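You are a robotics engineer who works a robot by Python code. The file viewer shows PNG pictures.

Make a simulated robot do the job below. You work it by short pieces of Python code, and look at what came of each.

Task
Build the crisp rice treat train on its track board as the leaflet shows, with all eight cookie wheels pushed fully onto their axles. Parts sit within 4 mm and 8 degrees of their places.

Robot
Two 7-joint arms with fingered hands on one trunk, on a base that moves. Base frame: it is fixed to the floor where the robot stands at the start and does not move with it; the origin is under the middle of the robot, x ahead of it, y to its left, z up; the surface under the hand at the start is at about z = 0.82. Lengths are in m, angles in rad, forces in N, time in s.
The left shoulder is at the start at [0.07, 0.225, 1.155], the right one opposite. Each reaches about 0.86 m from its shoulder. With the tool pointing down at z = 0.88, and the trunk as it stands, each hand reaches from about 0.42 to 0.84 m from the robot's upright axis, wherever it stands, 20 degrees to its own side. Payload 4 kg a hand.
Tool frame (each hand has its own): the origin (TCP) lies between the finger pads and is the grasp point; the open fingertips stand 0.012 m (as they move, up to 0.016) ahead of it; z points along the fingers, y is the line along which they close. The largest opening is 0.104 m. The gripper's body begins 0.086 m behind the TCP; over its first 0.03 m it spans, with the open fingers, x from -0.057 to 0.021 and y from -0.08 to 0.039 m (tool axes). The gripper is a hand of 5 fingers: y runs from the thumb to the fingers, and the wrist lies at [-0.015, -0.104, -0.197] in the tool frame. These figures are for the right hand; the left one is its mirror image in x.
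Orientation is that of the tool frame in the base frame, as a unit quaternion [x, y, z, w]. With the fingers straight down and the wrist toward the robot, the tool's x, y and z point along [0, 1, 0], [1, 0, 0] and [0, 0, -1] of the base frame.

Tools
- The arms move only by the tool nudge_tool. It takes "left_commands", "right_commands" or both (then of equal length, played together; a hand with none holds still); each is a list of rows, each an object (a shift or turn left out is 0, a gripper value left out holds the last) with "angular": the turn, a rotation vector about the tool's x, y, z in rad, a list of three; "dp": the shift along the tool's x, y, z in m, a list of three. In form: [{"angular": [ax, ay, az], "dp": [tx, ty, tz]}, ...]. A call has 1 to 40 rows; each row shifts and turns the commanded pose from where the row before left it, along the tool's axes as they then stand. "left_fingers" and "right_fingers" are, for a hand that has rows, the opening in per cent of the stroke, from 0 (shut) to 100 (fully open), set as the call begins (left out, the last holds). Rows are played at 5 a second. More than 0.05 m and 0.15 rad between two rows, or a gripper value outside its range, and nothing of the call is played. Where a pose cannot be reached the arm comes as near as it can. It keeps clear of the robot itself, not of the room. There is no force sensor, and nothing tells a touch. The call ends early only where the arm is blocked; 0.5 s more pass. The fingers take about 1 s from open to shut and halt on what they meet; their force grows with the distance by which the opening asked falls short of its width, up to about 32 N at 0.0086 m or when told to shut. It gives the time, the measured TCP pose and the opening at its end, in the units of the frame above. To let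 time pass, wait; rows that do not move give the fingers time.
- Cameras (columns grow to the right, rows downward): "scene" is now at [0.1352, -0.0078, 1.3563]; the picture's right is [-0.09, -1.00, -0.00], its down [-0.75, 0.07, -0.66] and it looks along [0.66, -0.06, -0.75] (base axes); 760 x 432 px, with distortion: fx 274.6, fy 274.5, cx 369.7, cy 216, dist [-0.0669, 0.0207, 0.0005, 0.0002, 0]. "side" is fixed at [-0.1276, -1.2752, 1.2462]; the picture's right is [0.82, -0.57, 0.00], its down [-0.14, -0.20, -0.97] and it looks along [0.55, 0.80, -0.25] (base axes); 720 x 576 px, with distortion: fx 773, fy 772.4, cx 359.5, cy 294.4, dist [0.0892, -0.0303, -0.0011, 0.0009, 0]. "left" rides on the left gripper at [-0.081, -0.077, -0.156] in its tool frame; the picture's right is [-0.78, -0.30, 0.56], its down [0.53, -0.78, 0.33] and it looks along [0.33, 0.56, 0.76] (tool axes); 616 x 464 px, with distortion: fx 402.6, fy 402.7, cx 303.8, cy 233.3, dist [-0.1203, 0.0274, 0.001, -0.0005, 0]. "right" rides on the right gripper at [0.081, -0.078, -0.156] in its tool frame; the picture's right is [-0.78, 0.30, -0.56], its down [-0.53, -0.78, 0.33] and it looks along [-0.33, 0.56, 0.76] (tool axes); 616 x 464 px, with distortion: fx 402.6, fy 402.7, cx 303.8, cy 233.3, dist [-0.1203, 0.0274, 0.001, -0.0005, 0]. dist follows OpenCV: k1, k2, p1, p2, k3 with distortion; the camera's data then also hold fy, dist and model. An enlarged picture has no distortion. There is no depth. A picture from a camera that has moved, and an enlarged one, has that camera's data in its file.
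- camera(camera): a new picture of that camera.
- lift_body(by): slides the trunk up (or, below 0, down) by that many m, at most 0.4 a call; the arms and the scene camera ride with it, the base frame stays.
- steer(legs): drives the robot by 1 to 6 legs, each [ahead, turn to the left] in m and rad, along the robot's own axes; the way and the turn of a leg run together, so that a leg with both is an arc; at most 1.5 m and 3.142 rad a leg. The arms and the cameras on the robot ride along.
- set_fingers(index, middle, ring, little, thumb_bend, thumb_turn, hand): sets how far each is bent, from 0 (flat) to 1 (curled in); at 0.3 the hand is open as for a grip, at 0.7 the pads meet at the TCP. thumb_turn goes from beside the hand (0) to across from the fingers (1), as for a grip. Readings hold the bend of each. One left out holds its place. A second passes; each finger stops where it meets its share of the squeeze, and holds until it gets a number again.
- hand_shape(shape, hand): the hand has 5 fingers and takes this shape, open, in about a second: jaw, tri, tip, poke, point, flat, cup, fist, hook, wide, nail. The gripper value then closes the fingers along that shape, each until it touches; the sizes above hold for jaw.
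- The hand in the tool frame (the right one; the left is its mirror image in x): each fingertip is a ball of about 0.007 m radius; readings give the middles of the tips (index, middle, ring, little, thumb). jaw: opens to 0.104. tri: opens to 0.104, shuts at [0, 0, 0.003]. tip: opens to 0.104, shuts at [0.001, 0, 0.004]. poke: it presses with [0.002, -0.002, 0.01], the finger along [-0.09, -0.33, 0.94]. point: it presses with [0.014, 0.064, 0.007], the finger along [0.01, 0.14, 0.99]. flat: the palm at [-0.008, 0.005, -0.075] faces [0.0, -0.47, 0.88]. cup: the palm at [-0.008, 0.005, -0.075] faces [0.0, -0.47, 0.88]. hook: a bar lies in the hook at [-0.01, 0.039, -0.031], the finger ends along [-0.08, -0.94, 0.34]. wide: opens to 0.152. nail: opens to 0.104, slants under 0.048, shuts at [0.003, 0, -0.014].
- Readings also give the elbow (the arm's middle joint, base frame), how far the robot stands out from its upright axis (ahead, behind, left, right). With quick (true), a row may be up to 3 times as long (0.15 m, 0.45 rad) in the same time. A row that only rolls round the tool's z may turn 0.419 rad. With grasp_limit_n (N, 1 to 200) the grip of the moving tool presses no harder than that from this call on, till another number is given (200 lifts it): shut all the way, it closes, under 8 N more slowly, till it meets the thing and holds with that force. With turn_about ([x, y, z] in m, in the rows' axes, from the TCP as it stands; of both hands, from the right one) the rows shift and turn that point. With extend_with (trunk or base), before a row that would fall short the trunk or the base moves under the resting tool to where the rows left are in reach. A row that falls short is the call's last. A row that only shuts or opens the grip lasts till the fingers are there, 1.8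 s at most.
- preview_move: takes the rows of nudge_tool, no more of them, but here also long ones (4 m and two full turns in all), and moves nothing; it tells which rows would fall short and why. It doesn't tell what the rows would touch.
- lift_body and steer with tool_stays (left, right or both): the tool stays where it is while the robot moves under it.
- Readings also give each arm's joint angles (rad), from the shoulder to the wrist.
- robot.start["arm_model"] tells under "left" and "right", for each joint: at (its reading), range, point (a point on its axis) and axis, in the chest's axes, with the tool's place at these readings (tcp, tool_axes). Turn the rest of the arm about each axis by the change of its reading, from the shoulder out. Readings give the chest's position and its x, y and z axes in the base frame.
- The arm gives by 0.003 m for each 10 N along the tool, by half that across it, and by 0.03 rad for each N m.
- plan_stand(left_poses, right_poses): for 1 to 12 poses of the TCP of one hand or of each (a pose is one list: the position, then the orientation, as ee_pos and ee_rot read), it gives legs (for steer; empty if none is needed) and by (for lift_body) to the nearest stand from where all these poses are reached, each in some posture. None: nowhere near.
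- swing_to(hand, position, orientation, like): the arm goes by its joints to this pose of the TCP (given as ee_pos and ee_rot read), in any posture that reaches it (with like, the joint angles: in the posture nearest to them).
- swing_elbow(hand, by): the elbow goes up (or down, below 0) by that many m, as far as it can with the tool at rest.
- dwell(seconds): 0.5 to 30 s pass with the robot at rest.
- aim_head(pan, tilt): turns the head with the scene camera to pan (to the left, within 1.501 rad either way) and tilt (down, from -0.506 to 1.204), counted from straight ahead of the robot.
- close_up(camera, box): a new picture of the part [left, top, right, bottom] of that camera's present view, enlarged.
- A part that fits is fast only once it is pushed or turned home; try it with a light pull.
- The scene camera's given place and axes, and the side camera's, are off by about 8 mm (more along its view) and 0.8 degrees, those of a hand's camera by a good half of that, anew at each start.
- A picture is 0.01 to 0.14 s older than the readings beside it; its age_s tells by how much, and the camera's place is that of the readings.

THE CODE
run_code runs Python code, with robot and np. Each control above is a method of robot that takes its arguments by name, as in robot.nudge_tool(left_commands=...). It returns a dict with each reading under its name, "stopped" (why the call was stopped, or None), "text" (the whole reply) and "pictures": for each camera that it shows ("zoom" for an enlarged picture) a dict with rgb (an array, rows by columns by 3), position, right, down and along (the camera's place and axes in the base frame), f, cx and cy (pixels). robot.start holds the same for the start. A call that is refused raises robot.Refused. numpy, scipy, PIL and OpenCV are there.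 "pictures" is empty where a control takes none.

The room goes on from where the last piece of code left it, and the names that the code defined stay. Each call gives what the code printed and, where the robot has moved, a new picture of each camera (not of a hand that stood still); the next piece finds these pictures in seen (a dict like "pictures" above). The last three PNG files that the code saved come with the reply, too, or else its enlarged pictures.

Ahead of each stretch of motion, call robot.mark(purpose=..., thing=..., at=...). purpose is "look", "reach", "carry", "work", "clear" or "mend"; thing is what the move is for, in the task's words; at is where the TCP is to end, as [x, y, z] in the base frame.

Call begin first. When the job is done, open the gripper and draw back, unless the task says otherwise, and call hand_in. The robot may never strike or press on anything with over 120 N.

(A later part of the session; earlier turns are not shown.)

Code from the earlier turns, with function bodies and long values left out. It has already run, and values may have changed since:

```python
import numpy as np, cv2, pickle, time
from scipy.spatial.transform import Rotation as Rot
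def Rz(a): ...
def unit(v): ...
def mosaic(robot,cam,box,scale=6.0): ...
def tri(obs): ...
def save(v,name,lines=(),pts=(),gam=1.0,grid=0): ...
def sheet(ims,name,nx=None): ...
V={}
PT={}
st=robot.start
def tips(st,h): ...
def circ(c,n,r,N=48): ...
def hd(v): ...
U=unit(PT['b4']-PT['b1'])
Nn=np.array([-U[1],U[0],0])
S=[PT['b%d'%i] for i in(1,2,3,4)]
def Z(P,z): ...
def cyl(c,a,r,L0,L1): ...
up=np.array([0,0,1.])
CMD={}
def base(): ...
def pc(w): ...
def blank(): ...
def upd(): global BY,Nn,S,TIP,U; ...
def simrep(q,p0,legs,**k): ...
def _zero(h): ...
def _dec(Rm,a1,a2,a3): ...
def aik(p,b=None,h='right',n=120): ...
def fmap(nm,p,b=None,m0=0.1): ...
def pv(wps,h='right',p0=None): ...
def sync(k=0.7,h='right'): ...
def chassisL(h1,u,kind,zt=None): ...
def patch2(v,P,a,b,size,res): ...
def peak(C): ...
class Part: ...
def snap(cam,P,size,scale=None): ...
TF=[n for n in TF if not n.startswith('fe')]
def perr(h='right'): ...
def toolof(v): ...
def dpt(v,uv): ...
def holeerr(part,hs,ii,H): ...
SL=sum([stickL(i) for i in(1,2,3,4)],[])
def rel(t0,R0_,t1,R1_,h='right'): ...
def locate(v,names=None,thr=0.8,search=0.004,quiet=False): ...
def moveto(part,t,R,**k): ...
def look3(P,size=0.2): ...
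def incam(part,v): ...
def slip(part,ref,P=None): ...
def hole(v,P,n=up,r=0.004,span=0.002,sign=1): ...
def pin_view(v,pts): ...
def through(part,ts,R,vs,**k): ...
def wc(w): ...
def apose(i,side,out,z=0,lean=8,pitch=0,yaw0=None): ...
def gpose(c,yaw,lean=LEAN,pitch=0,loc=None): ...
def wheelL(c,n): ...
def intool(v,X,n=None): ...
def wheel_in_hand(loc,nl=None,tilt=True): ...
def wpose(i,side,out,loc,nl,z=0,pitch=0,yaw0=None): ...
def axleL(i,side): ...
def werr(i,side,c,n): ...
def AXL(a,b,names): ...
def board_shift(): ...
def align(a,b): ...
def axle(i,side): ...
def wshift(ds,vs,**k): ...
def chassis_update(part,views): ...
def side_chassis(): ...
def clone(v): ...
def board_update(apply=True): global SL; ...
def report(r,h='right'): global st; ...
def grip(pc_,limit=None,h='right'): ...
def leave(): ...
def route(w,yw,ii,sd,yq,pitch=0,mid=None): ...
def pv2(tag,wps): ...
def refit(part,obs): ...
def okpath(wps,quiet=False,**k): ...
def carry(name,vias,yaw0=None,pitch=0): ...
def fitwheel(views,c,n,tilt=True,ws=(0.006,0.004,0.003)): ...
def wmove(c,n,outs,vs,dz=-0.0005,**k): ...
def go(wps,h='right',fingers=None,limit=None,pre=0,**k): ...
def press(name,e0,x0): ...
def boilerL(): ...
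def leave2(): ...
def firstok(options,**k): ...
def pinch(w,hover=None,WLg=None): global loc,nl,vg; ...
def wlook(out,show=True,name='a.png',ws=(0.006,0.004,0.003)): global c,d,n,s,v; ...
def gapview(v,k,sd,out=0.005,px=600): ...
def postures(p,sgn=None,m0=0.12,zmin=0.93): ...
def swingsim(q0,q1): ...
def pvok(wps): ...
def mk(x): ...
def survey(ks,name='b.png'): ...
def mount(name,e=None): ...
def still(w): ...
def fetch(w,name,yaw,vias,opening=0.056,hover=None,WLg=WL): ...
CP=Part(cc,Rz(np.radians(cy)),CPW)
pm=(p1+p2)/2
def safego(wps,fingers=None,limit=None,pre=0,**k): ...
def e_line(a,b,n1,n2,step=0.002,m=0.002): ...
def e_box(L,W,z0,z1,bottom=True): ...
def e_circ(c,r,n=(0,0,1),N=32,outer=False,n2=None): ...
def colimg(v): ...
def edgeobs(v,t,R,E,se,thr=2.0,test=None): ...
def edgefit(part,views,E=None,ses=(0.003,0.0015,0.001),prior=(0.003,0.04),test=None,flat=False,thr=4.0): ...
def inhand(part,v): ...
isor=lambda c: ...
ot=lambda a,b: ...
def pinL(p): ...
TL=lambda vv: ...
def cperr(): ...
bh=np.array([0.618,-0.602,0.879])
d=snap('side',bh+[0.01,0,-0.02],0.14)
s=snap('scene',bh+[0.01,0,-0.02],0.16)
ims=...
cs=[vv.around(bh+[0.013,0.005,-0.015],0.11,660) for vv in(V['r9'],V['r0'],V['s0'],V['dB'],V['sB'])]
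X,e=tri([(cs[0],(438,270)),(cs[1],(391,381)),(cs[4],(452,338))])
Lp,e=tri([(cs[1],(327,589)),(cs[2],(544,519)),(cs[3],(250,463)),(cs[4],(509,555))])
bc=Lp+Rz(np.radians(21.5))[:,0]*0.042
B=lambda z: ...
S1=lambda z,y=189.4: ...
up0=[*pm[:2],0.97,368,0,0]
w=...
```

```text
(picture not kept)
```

```python
bc=Lp+Rz(np.radians(21.2))[:,0]*0.034; c0=CMD['right'].copy()
robot.mark(purpose='reach',thing='pink boiler',at=Z(bc,0.857))
o=[[*c0[:2],0.885,*c0[3:],0.012],[*c0[:2],0.975,368,0,0,0.035],[0.68,-0.2,0.99,340,0,0],[*bc[:2],0.965,291.2,0,0],[*bc[:2],0.915,291.2,0,0,0.03]]
safego(o,v=0.046,blend=0.035)
r=robot.hand_shape(shape='tri',hand='right'); report(r)
v=mosaic(robot,'right',[0,130,420,464],3.5); V['rB']=v; d=snap('side',bc,0.14); s=snap('scene',bc,0.16)
vc=v.around(bc+[0,0,0.01],0.11,900)
dd,ss=board_update(); locate(ss); CP.t=Z(pm,0.876); edgefit(CP,[dd,ss],test=ot,prior=(0.003,0.1))
sheet([save(vc,None,lines=boilerL()+[circ(X,up,0.004)],grid=50),save(ss.around(pm,0.25,900),None,lines=CP.lines(),gam=0.8)],'a.png')
```

```text
t429.0  [ 0.6243 -0.6051  0.9143] err [-0.6 -1.6 -0.7] rot 0.2 w 0.0359 q [ 0.9  2.4 -2.5  1.6 -2.2  0.3 -0.8] m0.10
t429.9  [ 0.6242 -0.6052  0.9144] err [-0.7 -1.7 -0.6] rot 0.2 w 0.0912 q [ 0.9  2.4 -2.5  1.6 -2.2  0.3 -0.8] m0.10
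  board moved: stick1 [-0.   0.1  0. ] stick4 [-0.2  0.   0. ] 31
  locate scene 56 d [ 0.4  0.1 -0.   0.2 -0.3  0. ] med 0.17
  edges [192, 213] med mm 0.17 t [0.5397 0.1382 0.8778] ypr [-80.79   0.2   -0.51]
at 448 s; pictures: scene, right, side, a.png
```

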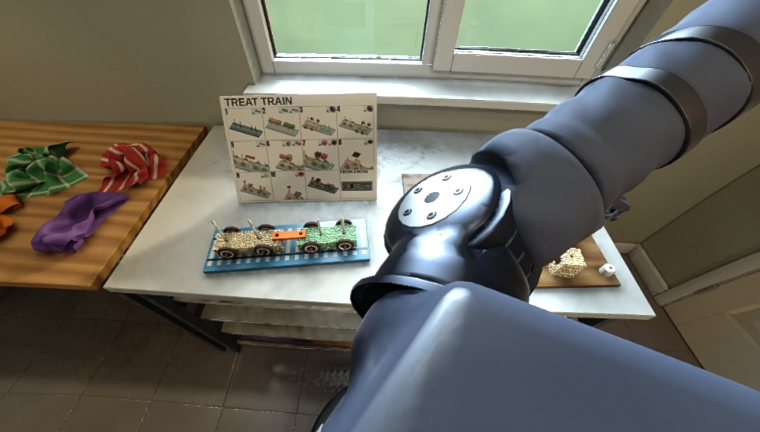

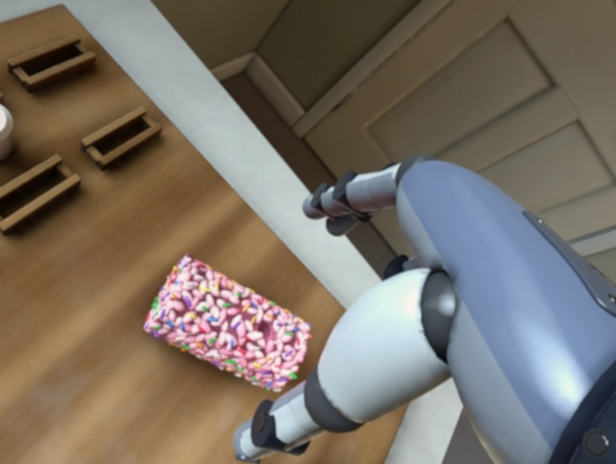

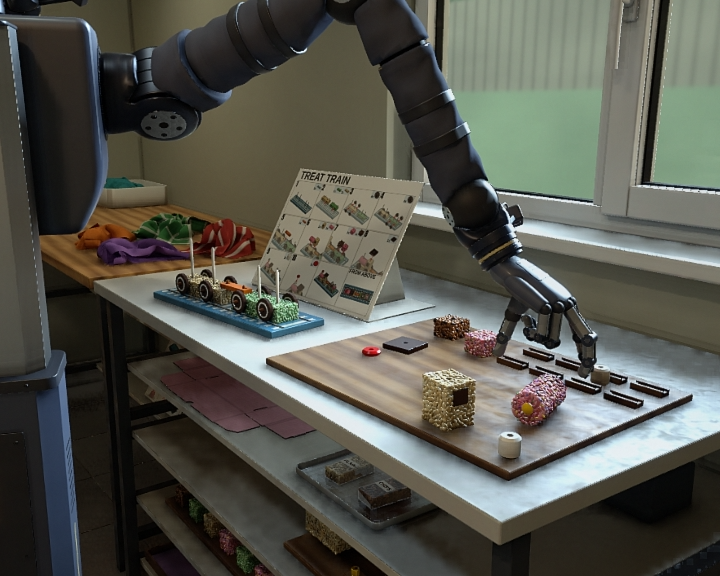

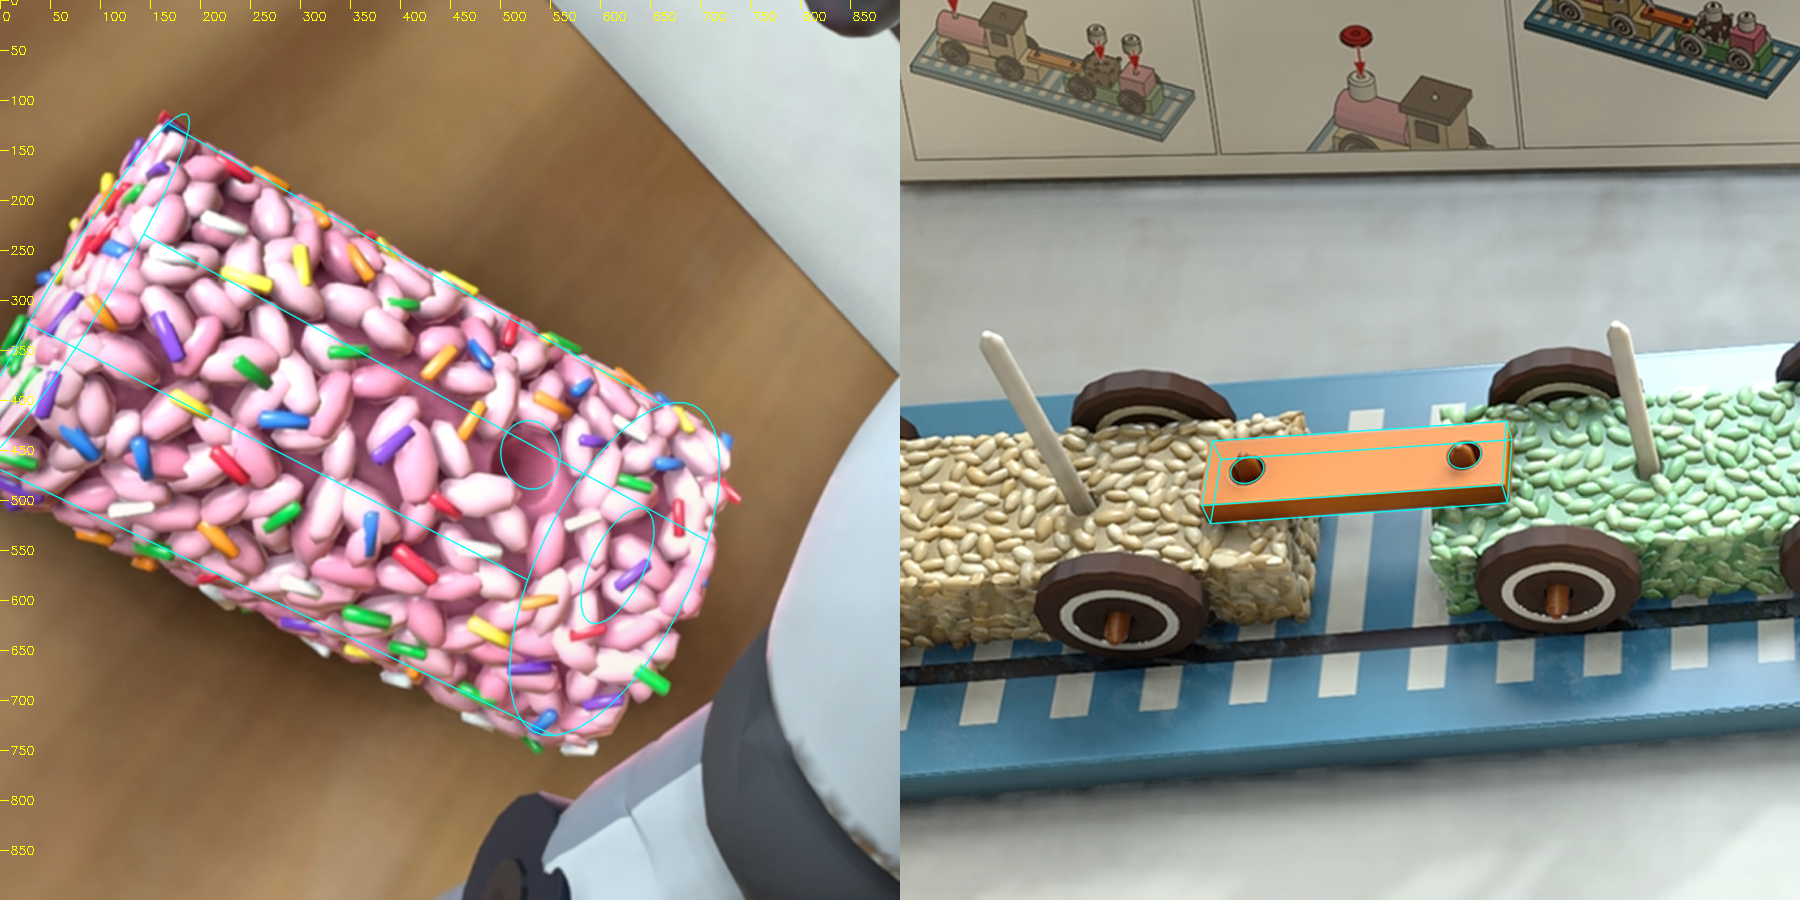

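```python
locate(v,TF); Xh=vc.onz((528,458),0.877); print('hole by hand cam',Xh,X)
BW=cyl(np.zeros(3),[1,0,0],0.023,-0.0255,0.0505)+[circ(np.array([-0.0285,0,0]),[1,0,0],0.0075),circ(np.array([0,0,0.0215]),up,0.004),circ(np.array([0,0,-0.0215]),up,0.004)]
BOI=Part(Z((X+Xh)/2,0.8555),Rz(np.radians(21.3)),BW)
def learncyl(vv,angs,xs):
    for a_ in np.radians(angs):
        n=np.array([0,np.sin(a_),np.cos(a_)]); BOI.learn(vv,[np.array([x,0,0])+n*0.0232 for x in xs],a=(1,0,0),b=np.cross(n,[1,0,0]),size=0.011)
learncyl(v,[-15,5,25,45,65],np.arange(-0.016,0.045,0.01)); print(len(BOI.F))
g=gpose(BOI.w([0.005,0,-0.001]),291.3,0,0,loc=np.array([0,-0.0004,0.004])); g[1]+=0.0008; print(g)
safego([[*g,0.012]],fingers=pc(0.062)); T=tips(st,'right'); print(np.round((T[[0,1,4]]-BOI.t)@BOI.R*1e3,1))
v=mosaic(robot,'right',[60,160,400,464],3.5); d=snap('side',bc,0.14); t0=BOI.t.copy(); BOI.track([v],flat=True); BOI.hold()
TL=lambda vv:[circ(t,unit(vv.pose()[0]-t),0.007) for t in T[[0,1,4]]]
sheet([save(vv.around(BOI.w([0.01,0,0]),0.13,900),None,lines=BOI.lines()+TL(vv),gam=0.8) for vv in(v,d)],'a.png')
```

```text
locate: few 0
hole by hand cam [ 0.6199 -0.6048  0.877 ] [ 0.6199 -0.6056  0.8765]
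35
[np.float64(0.6247050954275133), np.float64(-0.6029938009054434), np.float64(0.8585), 291.3, 0, 0]
t452.4  [ 0.6245 -0.6052  0.8581] err [-0.2 -2.2 -0.4] rot 0.2 w 0.0609 q [ 1.1  2.4 -2.6  1.5 -2.3  0.4 -0.8] m-0.00
[[ 13.  -39.6  -0.9]
 [ -4.6 -40.1  -1.1]
 [  4.6  37.5  -0.1]]
  track 30 med err mm 0.10 t [ 0.6217 -0.6062  0.8555] ypr [21.47  0.    0.  ]
  in hand [-3.  -0.   2.6]
at 452 s; pictures: scene, right, side, a.png
```

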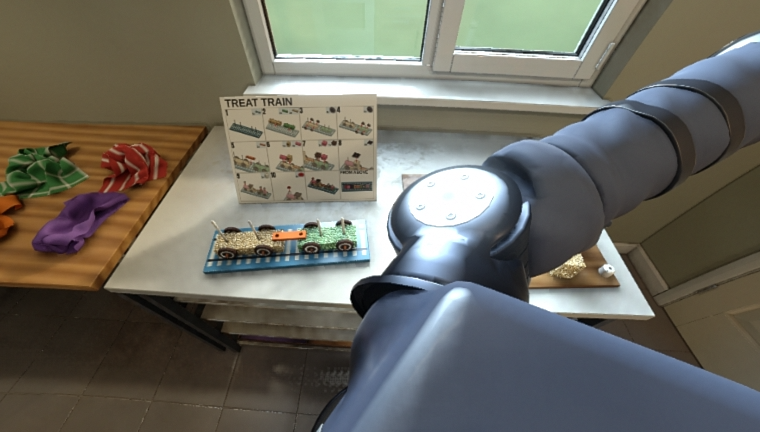

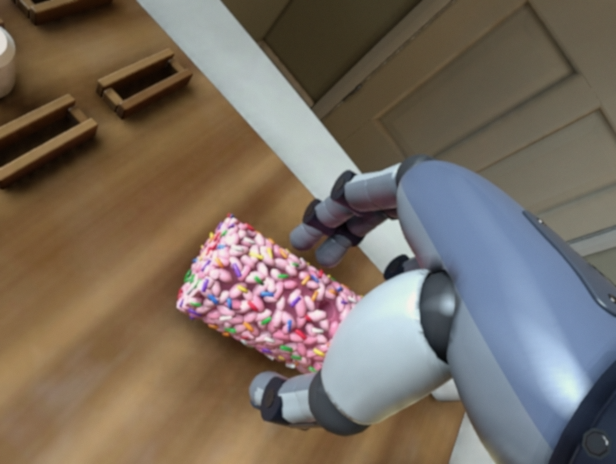

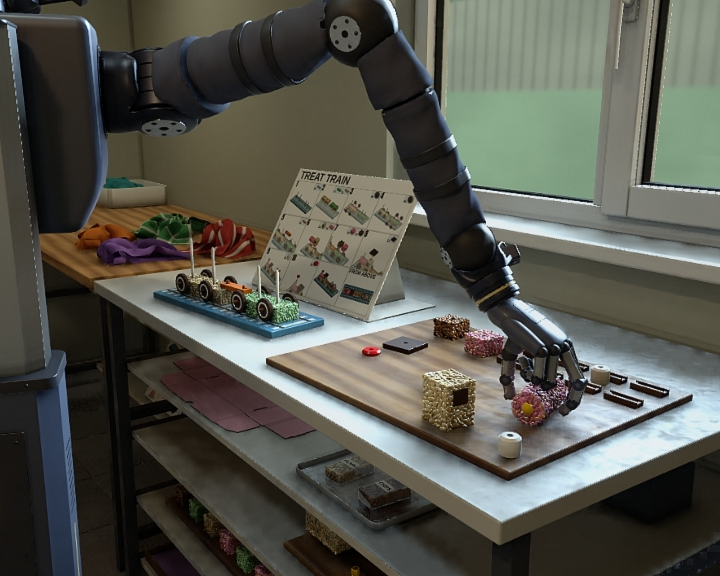

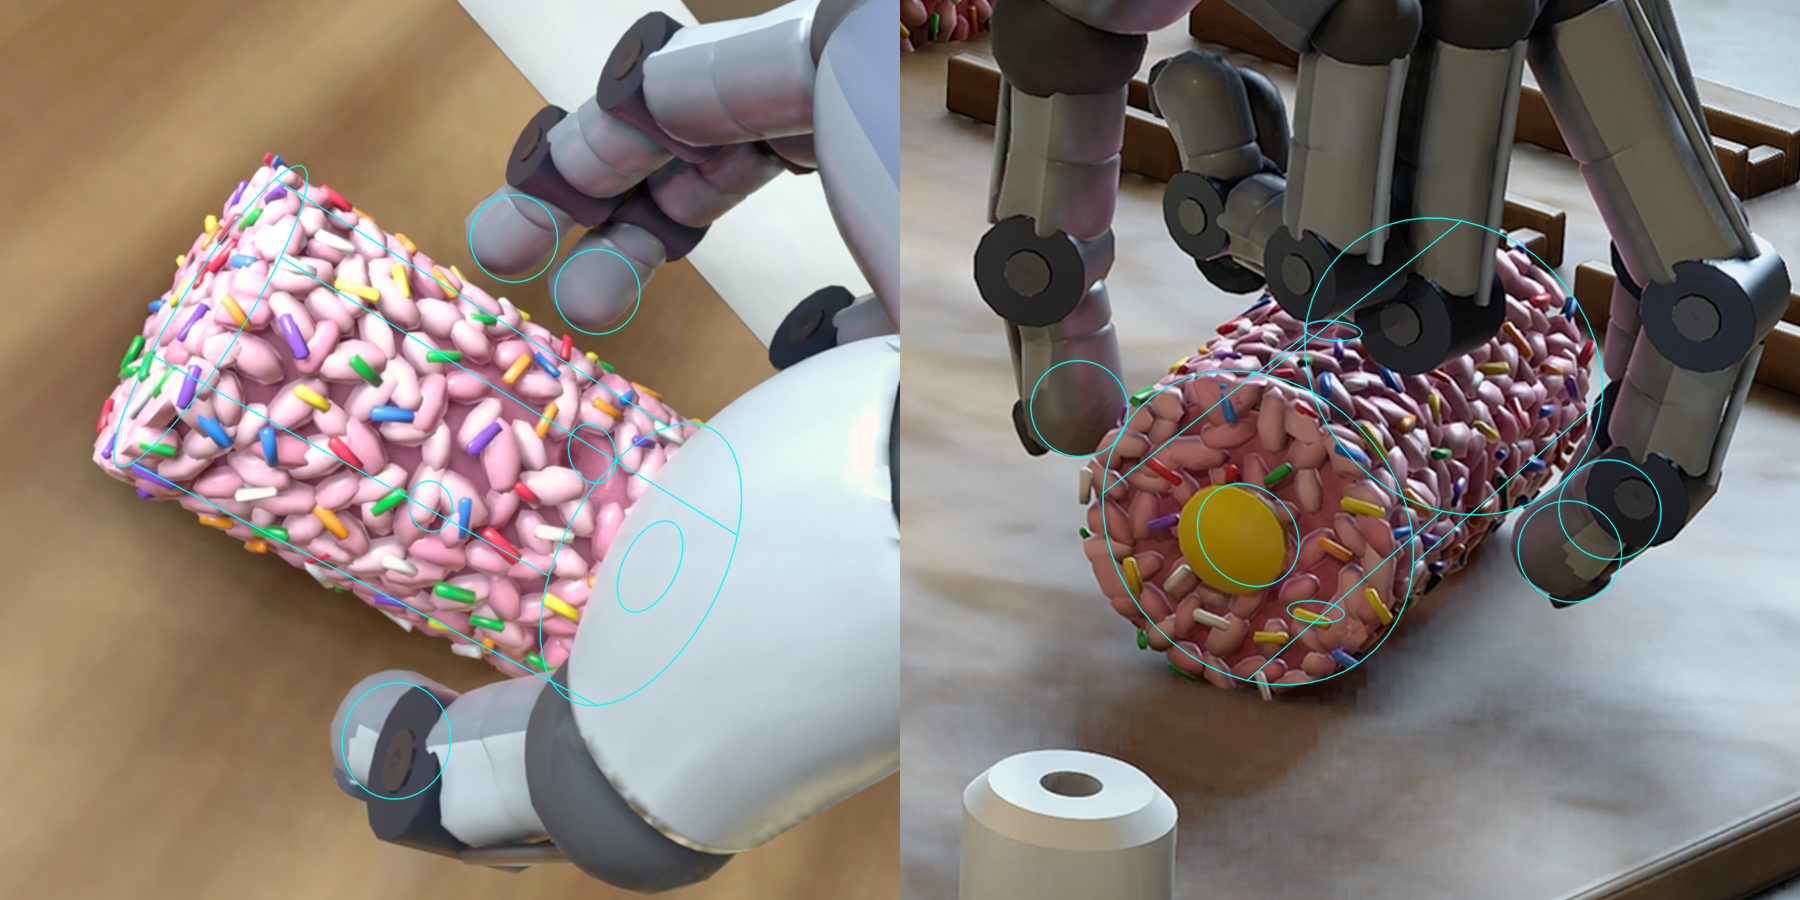

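```python
BOI.t=t0.copy(); BOI.R=Rz(np.radians(21.3))
# side-camera features on the lamp end and flank while it still lies untouched
nF=len(BOI.F); BOI.learn(d,[[-0.0255,y,z] for y,z in((0,0),(0.013,0.005),(-0.013,0.003),(0,0.014),(-0.004,-0.013),(0.01,-0.011))],a=(0,0,1),b=(0,1,0),size=0.011); print(len(BOI.F)-nF)
c0=CMD['right'].copy(); go([[*(c0[:3]+[0,0.0005,-0.0012]),*c0[3:]]])
grip(0,12); print(st['right_fingertips'])
v=mosaic(robot,'right',[60,160,400,464],3.5); d=snap('side',bc,0.14); BOI.track([v,d]); BOI.hold(); T=tips(st,'right'); print(np.round((T[[0,1,4]]-BOI.t)@BOI.R*1e3,1))
sheet([save(vv.around(BOI.w([0.01,0,0]),0.13,900),None,lines=BOI.lines()+TL(vv),gam=0.8) for vv in(v,d)],'a.png')
Rb=Rz(np.radians(hd(U))); e=rel(BOI.t,BOI.R,Z(S[0],TIP[0]+0.033),Rb); print(e); c0=CMD['right'].copy()
for o in ([[*c0[:2],0.93,*c0[3:],0.025],[0.62,-0.45,0.99,280,0,0],[0.56,0.1,1.01,215,0,0],[*e[:2],1.005,*e[3:]],[*e,0.012]],[[*c0[:2],0.95,*c0[3:],0.025],[0.62,-0.2,1.01,240,0,0],[*e[:2],1.01,*e[3:]],[*e,0.012]]): print(okpath(o+[[*e[:2],0.893,*e[3:]]]))
```

```text
6
t452.9  [ 0.6241 -0.6051  0.8568] err [-0.6 -2.6 -0.5] rot 0.2 w 0.0609 q [ 1.2  2.4 -2.6  1.5 -2.3  0.4 -0.8] m-0.00
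t454.2  [ 0.6241 -0.6048  0.8569] err [-0.6 -2.3 -0.4] rot 0.2 w 0.0407 q [ 1.2  2.4 -2.6  1.5 -2.3  0.4 -0.8] m-0.00
[[0.0085, 0.0266, 0.0032], [-0.0088, 0.0267, 0.004], [-0.025, -0.0061, -0.0572], [-0.0363, -0.0079, -0.0633], [-0.0004, -0.0289, 0.0032]]
  track 30 med err mm 0.03 t [ 0.621  -0.6054  0.8552] ypr [21.17  0.07  1.13]
  in hand [-3.1 -0.5  1.7]
[[ 11.6 -27.2  -1. ]
 [ -5.7 -27.3  -1.9]
 [  2.7  28.3  -2. ]]
[  0.5144   0.2914   0.9894 189.5393   0.0705  -1.1255]
True
True
at 454 s; pictures: scene, right, side, a.png
```

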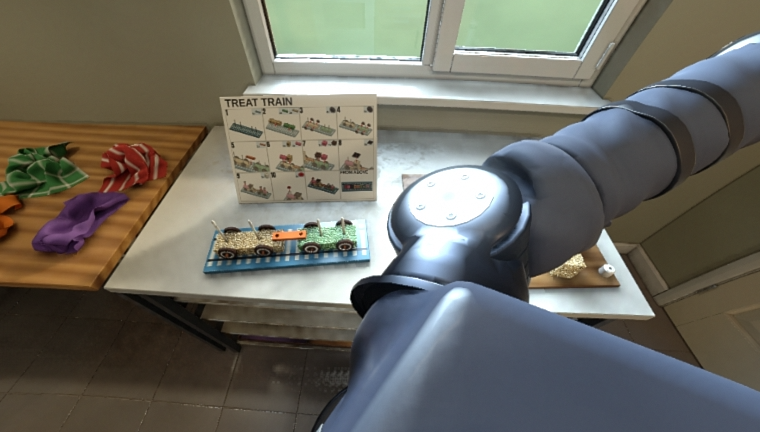

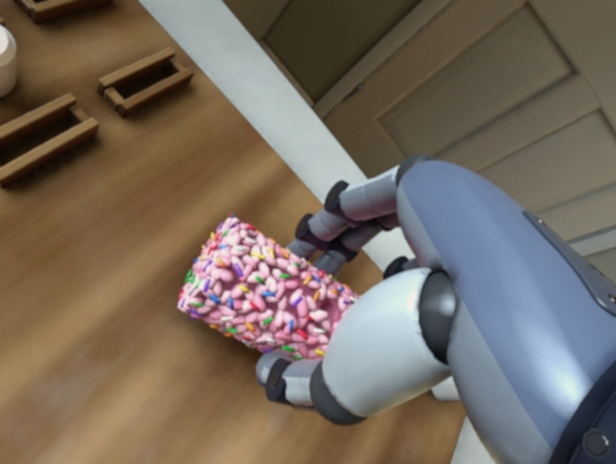

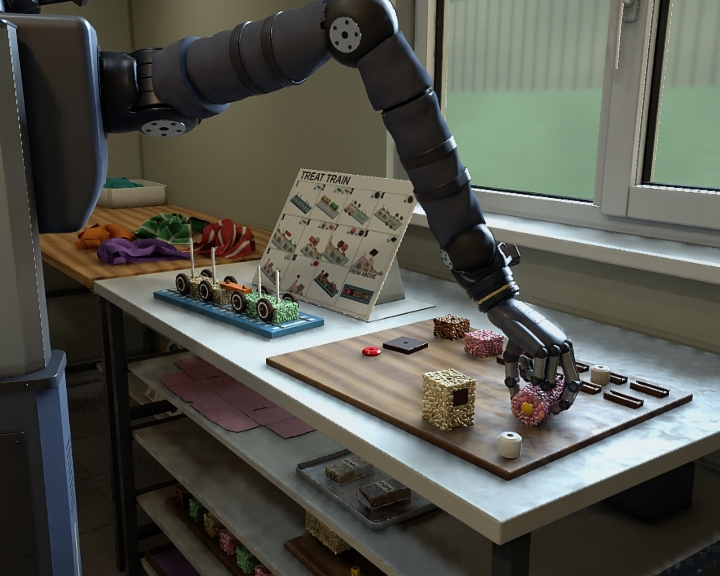

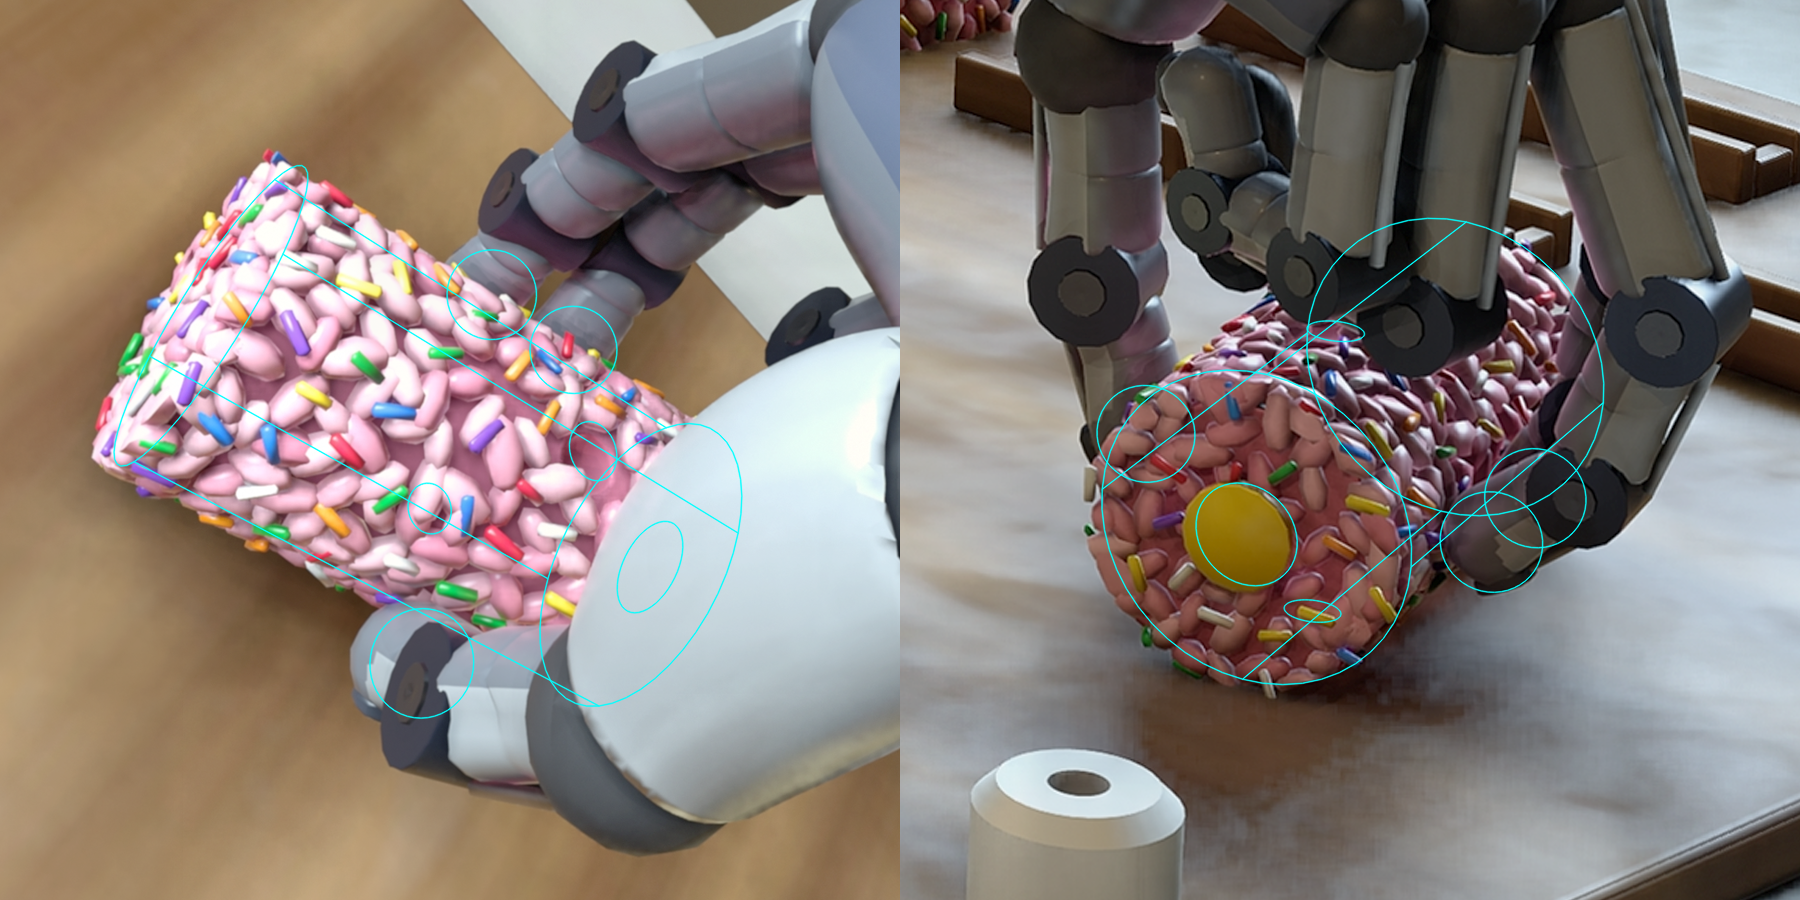

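```python
robot.mark(purpose='carry',thing='pink boiler',at=[*e[:2],0.896])
o=[[*c0[:2],0.93,*c0[3:],0.02],[0.62,-0.45,0.99,280,0,0],[0.56,0.1,1.012,215,0,0],[*e[:2],1.008,*e[3:]],[*e,0.012]]
safego(o,v=0.042,w=0.12,blend=0.04); print(st['right_fingertips']); assert st['right_width']>0.036
BOI.ride(); v,d,s=look3(BOI.t,0.22); BOI.track([v,s,d]); BOI.hold()
def herr(part,k,zs):
    for zz in zs:
        e=part.w([0,0,zz])-Z(S[k],TIP[k]); print('   z%+.3f along %.1f across %.1f above tip %.1f'%(zz,e@U*1e3,e@Nn*1e3,e[2]*1e3))
    print('   yaw off %.1f'%((hd(part.R[:,0])-hd(U)+45)%90-45))
herr(BOI,0,(0.023,-0.023))
sheet([save(vv.around(BOI.w([0.012,0,-0.02]),0.14,660),None,lines=BOI.lines()+SL,gam=0.8) for vv in(v,d,s)],'a.png')
```

```text
t460.6  [0.5129 0.2892 0.9912] err [-1.5 -2.2  1.8] rot 0.3 w 0.0389 q [ 1.2  0.7 -1.1  1.  -1.3  1.8  1.4] m0.23
[[0.0094, 0.0262, 0.0038], [-0.0088, 0.0267, 0.004], [-0.0254, -0.004, -0.0653], [-0.0368, -0.006, -0.0709], [-0.002, -0.0287, 0.0033]]
  locate right 10 d [ 0.7 -0.1 -0.8  0.3 -0.7 -0.9] med 0.63
  locate scene 29 d [ 0.3 -0.  -0.2 -0.   0.2  0.1] med 0.09
  track 32 med err mm 0.07 t [0.5121 0.2947 0.9879] ypr [-79.73   0.83  -0.1 ]
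  in hand [-5.6 -0.2  3.3]
   z+0.023 along 1.1 across -0.2 above tip 56.5
   z-0.023 along 0.5 across -0.3 above tip 10.5
   yaw off 0.9
at 461 s; pictures: scene, right, side, a.png
```

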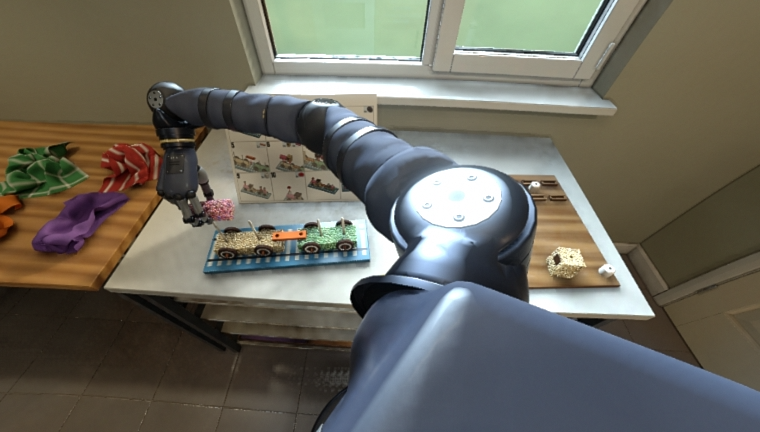

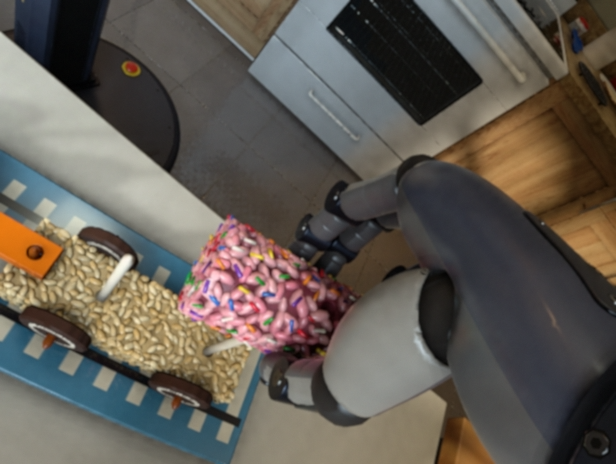

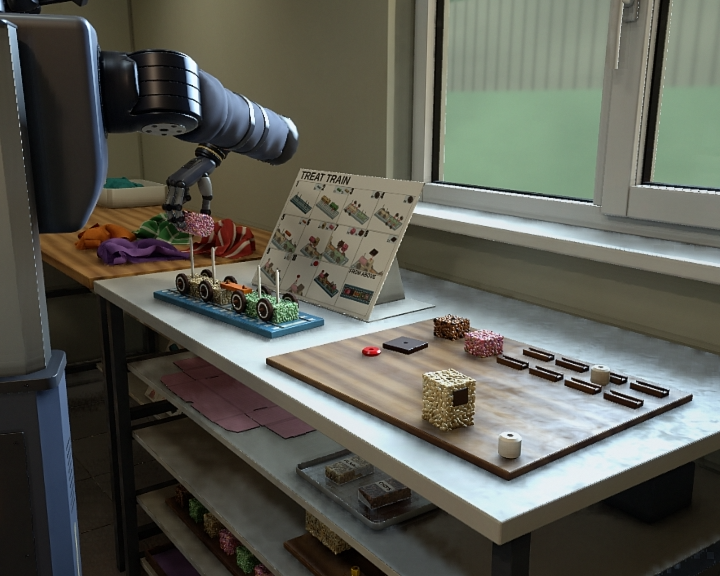

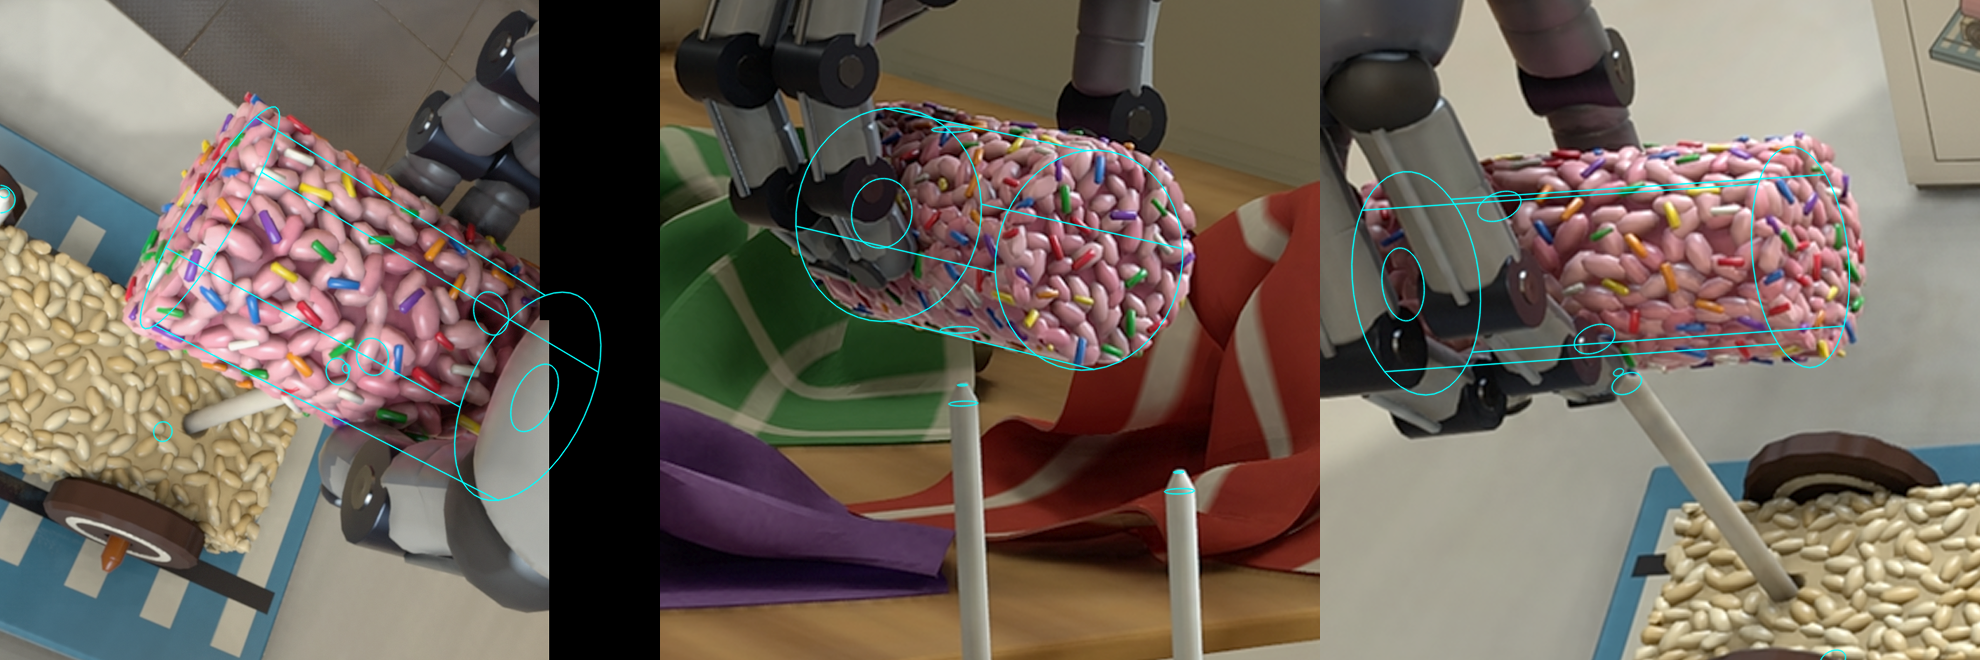

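```python
ref=incam(BOI,v)
through(BOI,[Z(S[0],0.981),Z(S[0],0.958)],Rb,[0.004,0.005]); print(st['right_fingertips'])
v,d,s=look3(BOI.t,0.22); BOI.track([v,s,d]); BOI.hold(); herr(BOI,0,(0.023,-0.023)); r2=incam(BOI,v); print('slip',np.round((r2[0]-ref[0])*1e3,1),np.degrees(Rot.from_matrix(r2[1]@ref[1].T).magnitude()))
sheet([save(vv.around(BOI.w([0.012,0,-0.02]),0.14,660),None,lines=BOI.lines()+SL,gam=0.8) for vv in(v,d,s)],'a.png')
```

```text
t462.5  [0.5124 0.2903 0.9623] err [-2.1 -1.9  2.7] rot 0.5 w 0.0387 q [ 1.2  0.7 -1.1  0.9 -1.3  1.7  1.4] m0.26
[[0.0094, 0.0262, 0.0038], [-0.0088, 0.0267, 0.004], [-0.0254, -0.004, -0.0653], [-0.0368, -0.006, -0.0709], [0.0007, -0.0284, 0.0028]]
  locate right 8 d [ 0.2 -0.1 -0.5 -0.1 -0.6 -1. ] med 0.55
  locate scene 27 d [ 0.1 -0.   0.  -0.1 -0.  -0.1] med 0.13
  track 32 med err mm 0.07 t [0.513  0.2956 0.9574] ypr [-80.94  -0.01  -0.68]
  in hand [-5.2 -1.5  4.8]
   z+0.023 along 0.0 across 1.0 above tip 26.1
   z-0.023 along 0.0 across 0.5 above tip -19.9
   yaw off -0.3
slip [-0.3 -0.1 -0. ] 0.5523409729343391
at 462 s; pictures: scene, right, side, a.png
```

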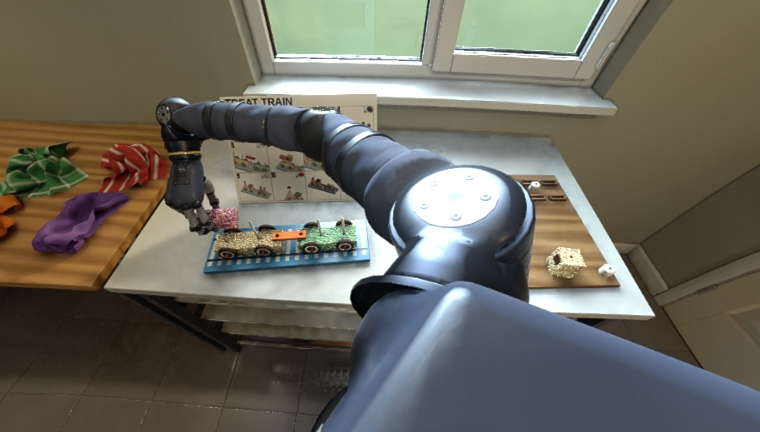

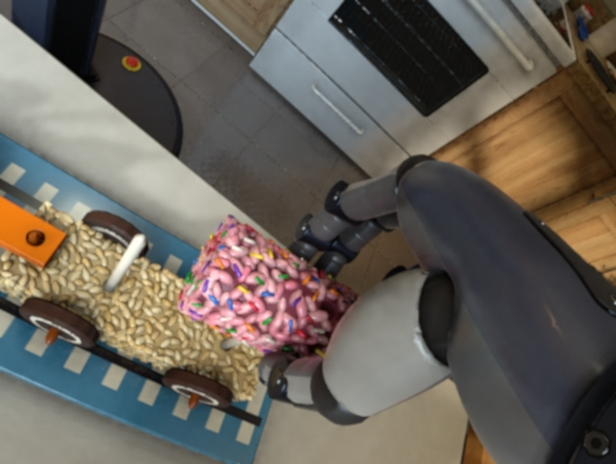

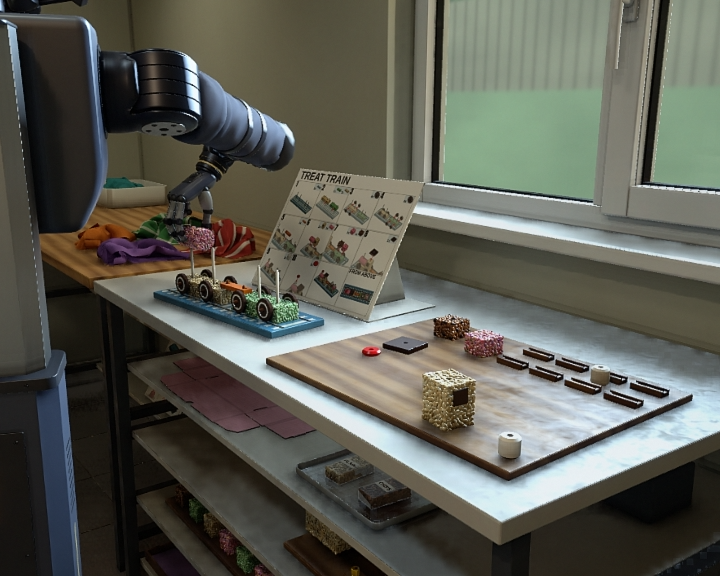

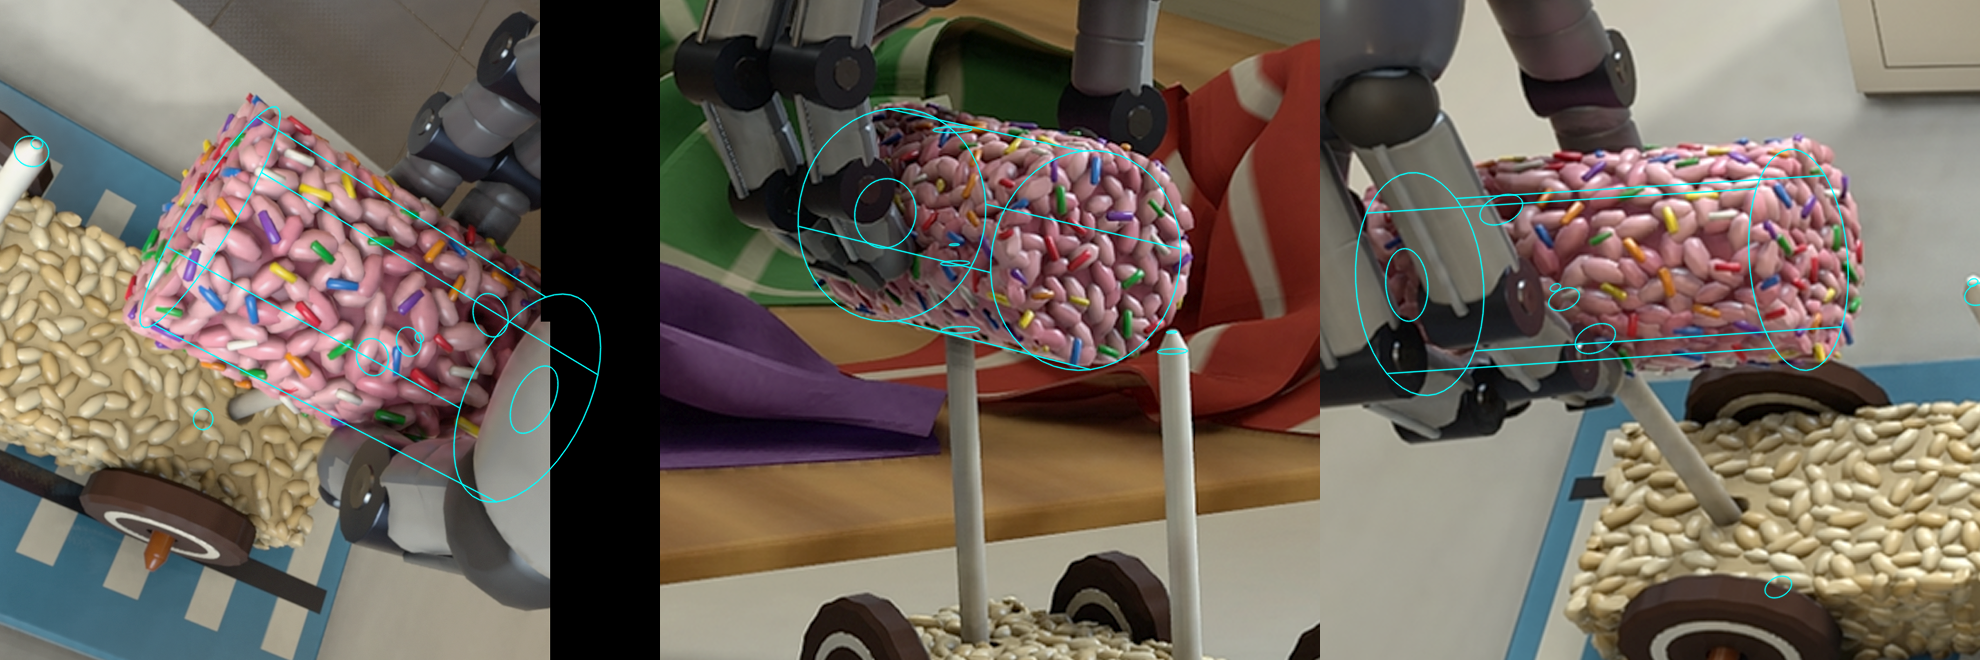

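```python
through(BOI,[Z(S[0]+Nn*0.0002,0.905),Z(S[0]+Nn*0.0002,0.8942)],BOI.R,[0.008,0.004]); print(st['right_fingertips']); T=tips(st,'right'); print(T[[0,1,4],2])
v,d,s=look3(BOI.t,0.22); BOI.track([v,s,d]); BOI.hold(); herr(BOI,0,(0.023,-0.023)); r2=incam(BOI,v); print('slip',np.round((r2[0]-ref[0])*1e3,1),np.degrees(Rot.from_matrix(r2[1]@ref[1].T).magnitude()))
sheet([save(vv.around(BOI.w([0.012,0,0.0]),0.14,660),None,lines=BOI.lines()+SL,gam=0.7) for vv in(v,d,s)],'a.png')
```

```text
t464.9  [0.5126 0.2902 0.8986] err [-1.3 -2.   2.2] rot 0.4 w 0.0387 q [ 1.1  0.6 -1.2  0.8 -1.3  1.7  1.2] m0.33
[[0.0094, 0.0262, 0.0038], [-0.0088, 0.0267, 0.004], [-0.0254, -0.004, -0.0653], [-0.0368, -0.006, -0.0709], [0.0007, -0.0284, 0.0028]]
[0.8954 0.8951 0.8952]
  locate right 6 d [ 0.7 -1.  -0.3  0.5  0.2 -1.8] med 0.42
  locate scene 23 d [-0.1 -0.3  0.3 -0.4  0.2  0.2] med 0.21
  track 31 med err mm 0.07 t [0.5129 0.2963 0.8951] ypr [-80.82  -0.18   0.23]
  in hand [-6.  -1.3  3.4]
   z+0.023 along -0.7 across 0.7 above tip -36.2
   z-0.023 along -0.5 across 0.8 above tip -82.2
   yaw off -0.2
slip [-0.5  0.  -0.1] 0.48210700564805614
at 465 s; pictures: scene, right, side, a.png
```

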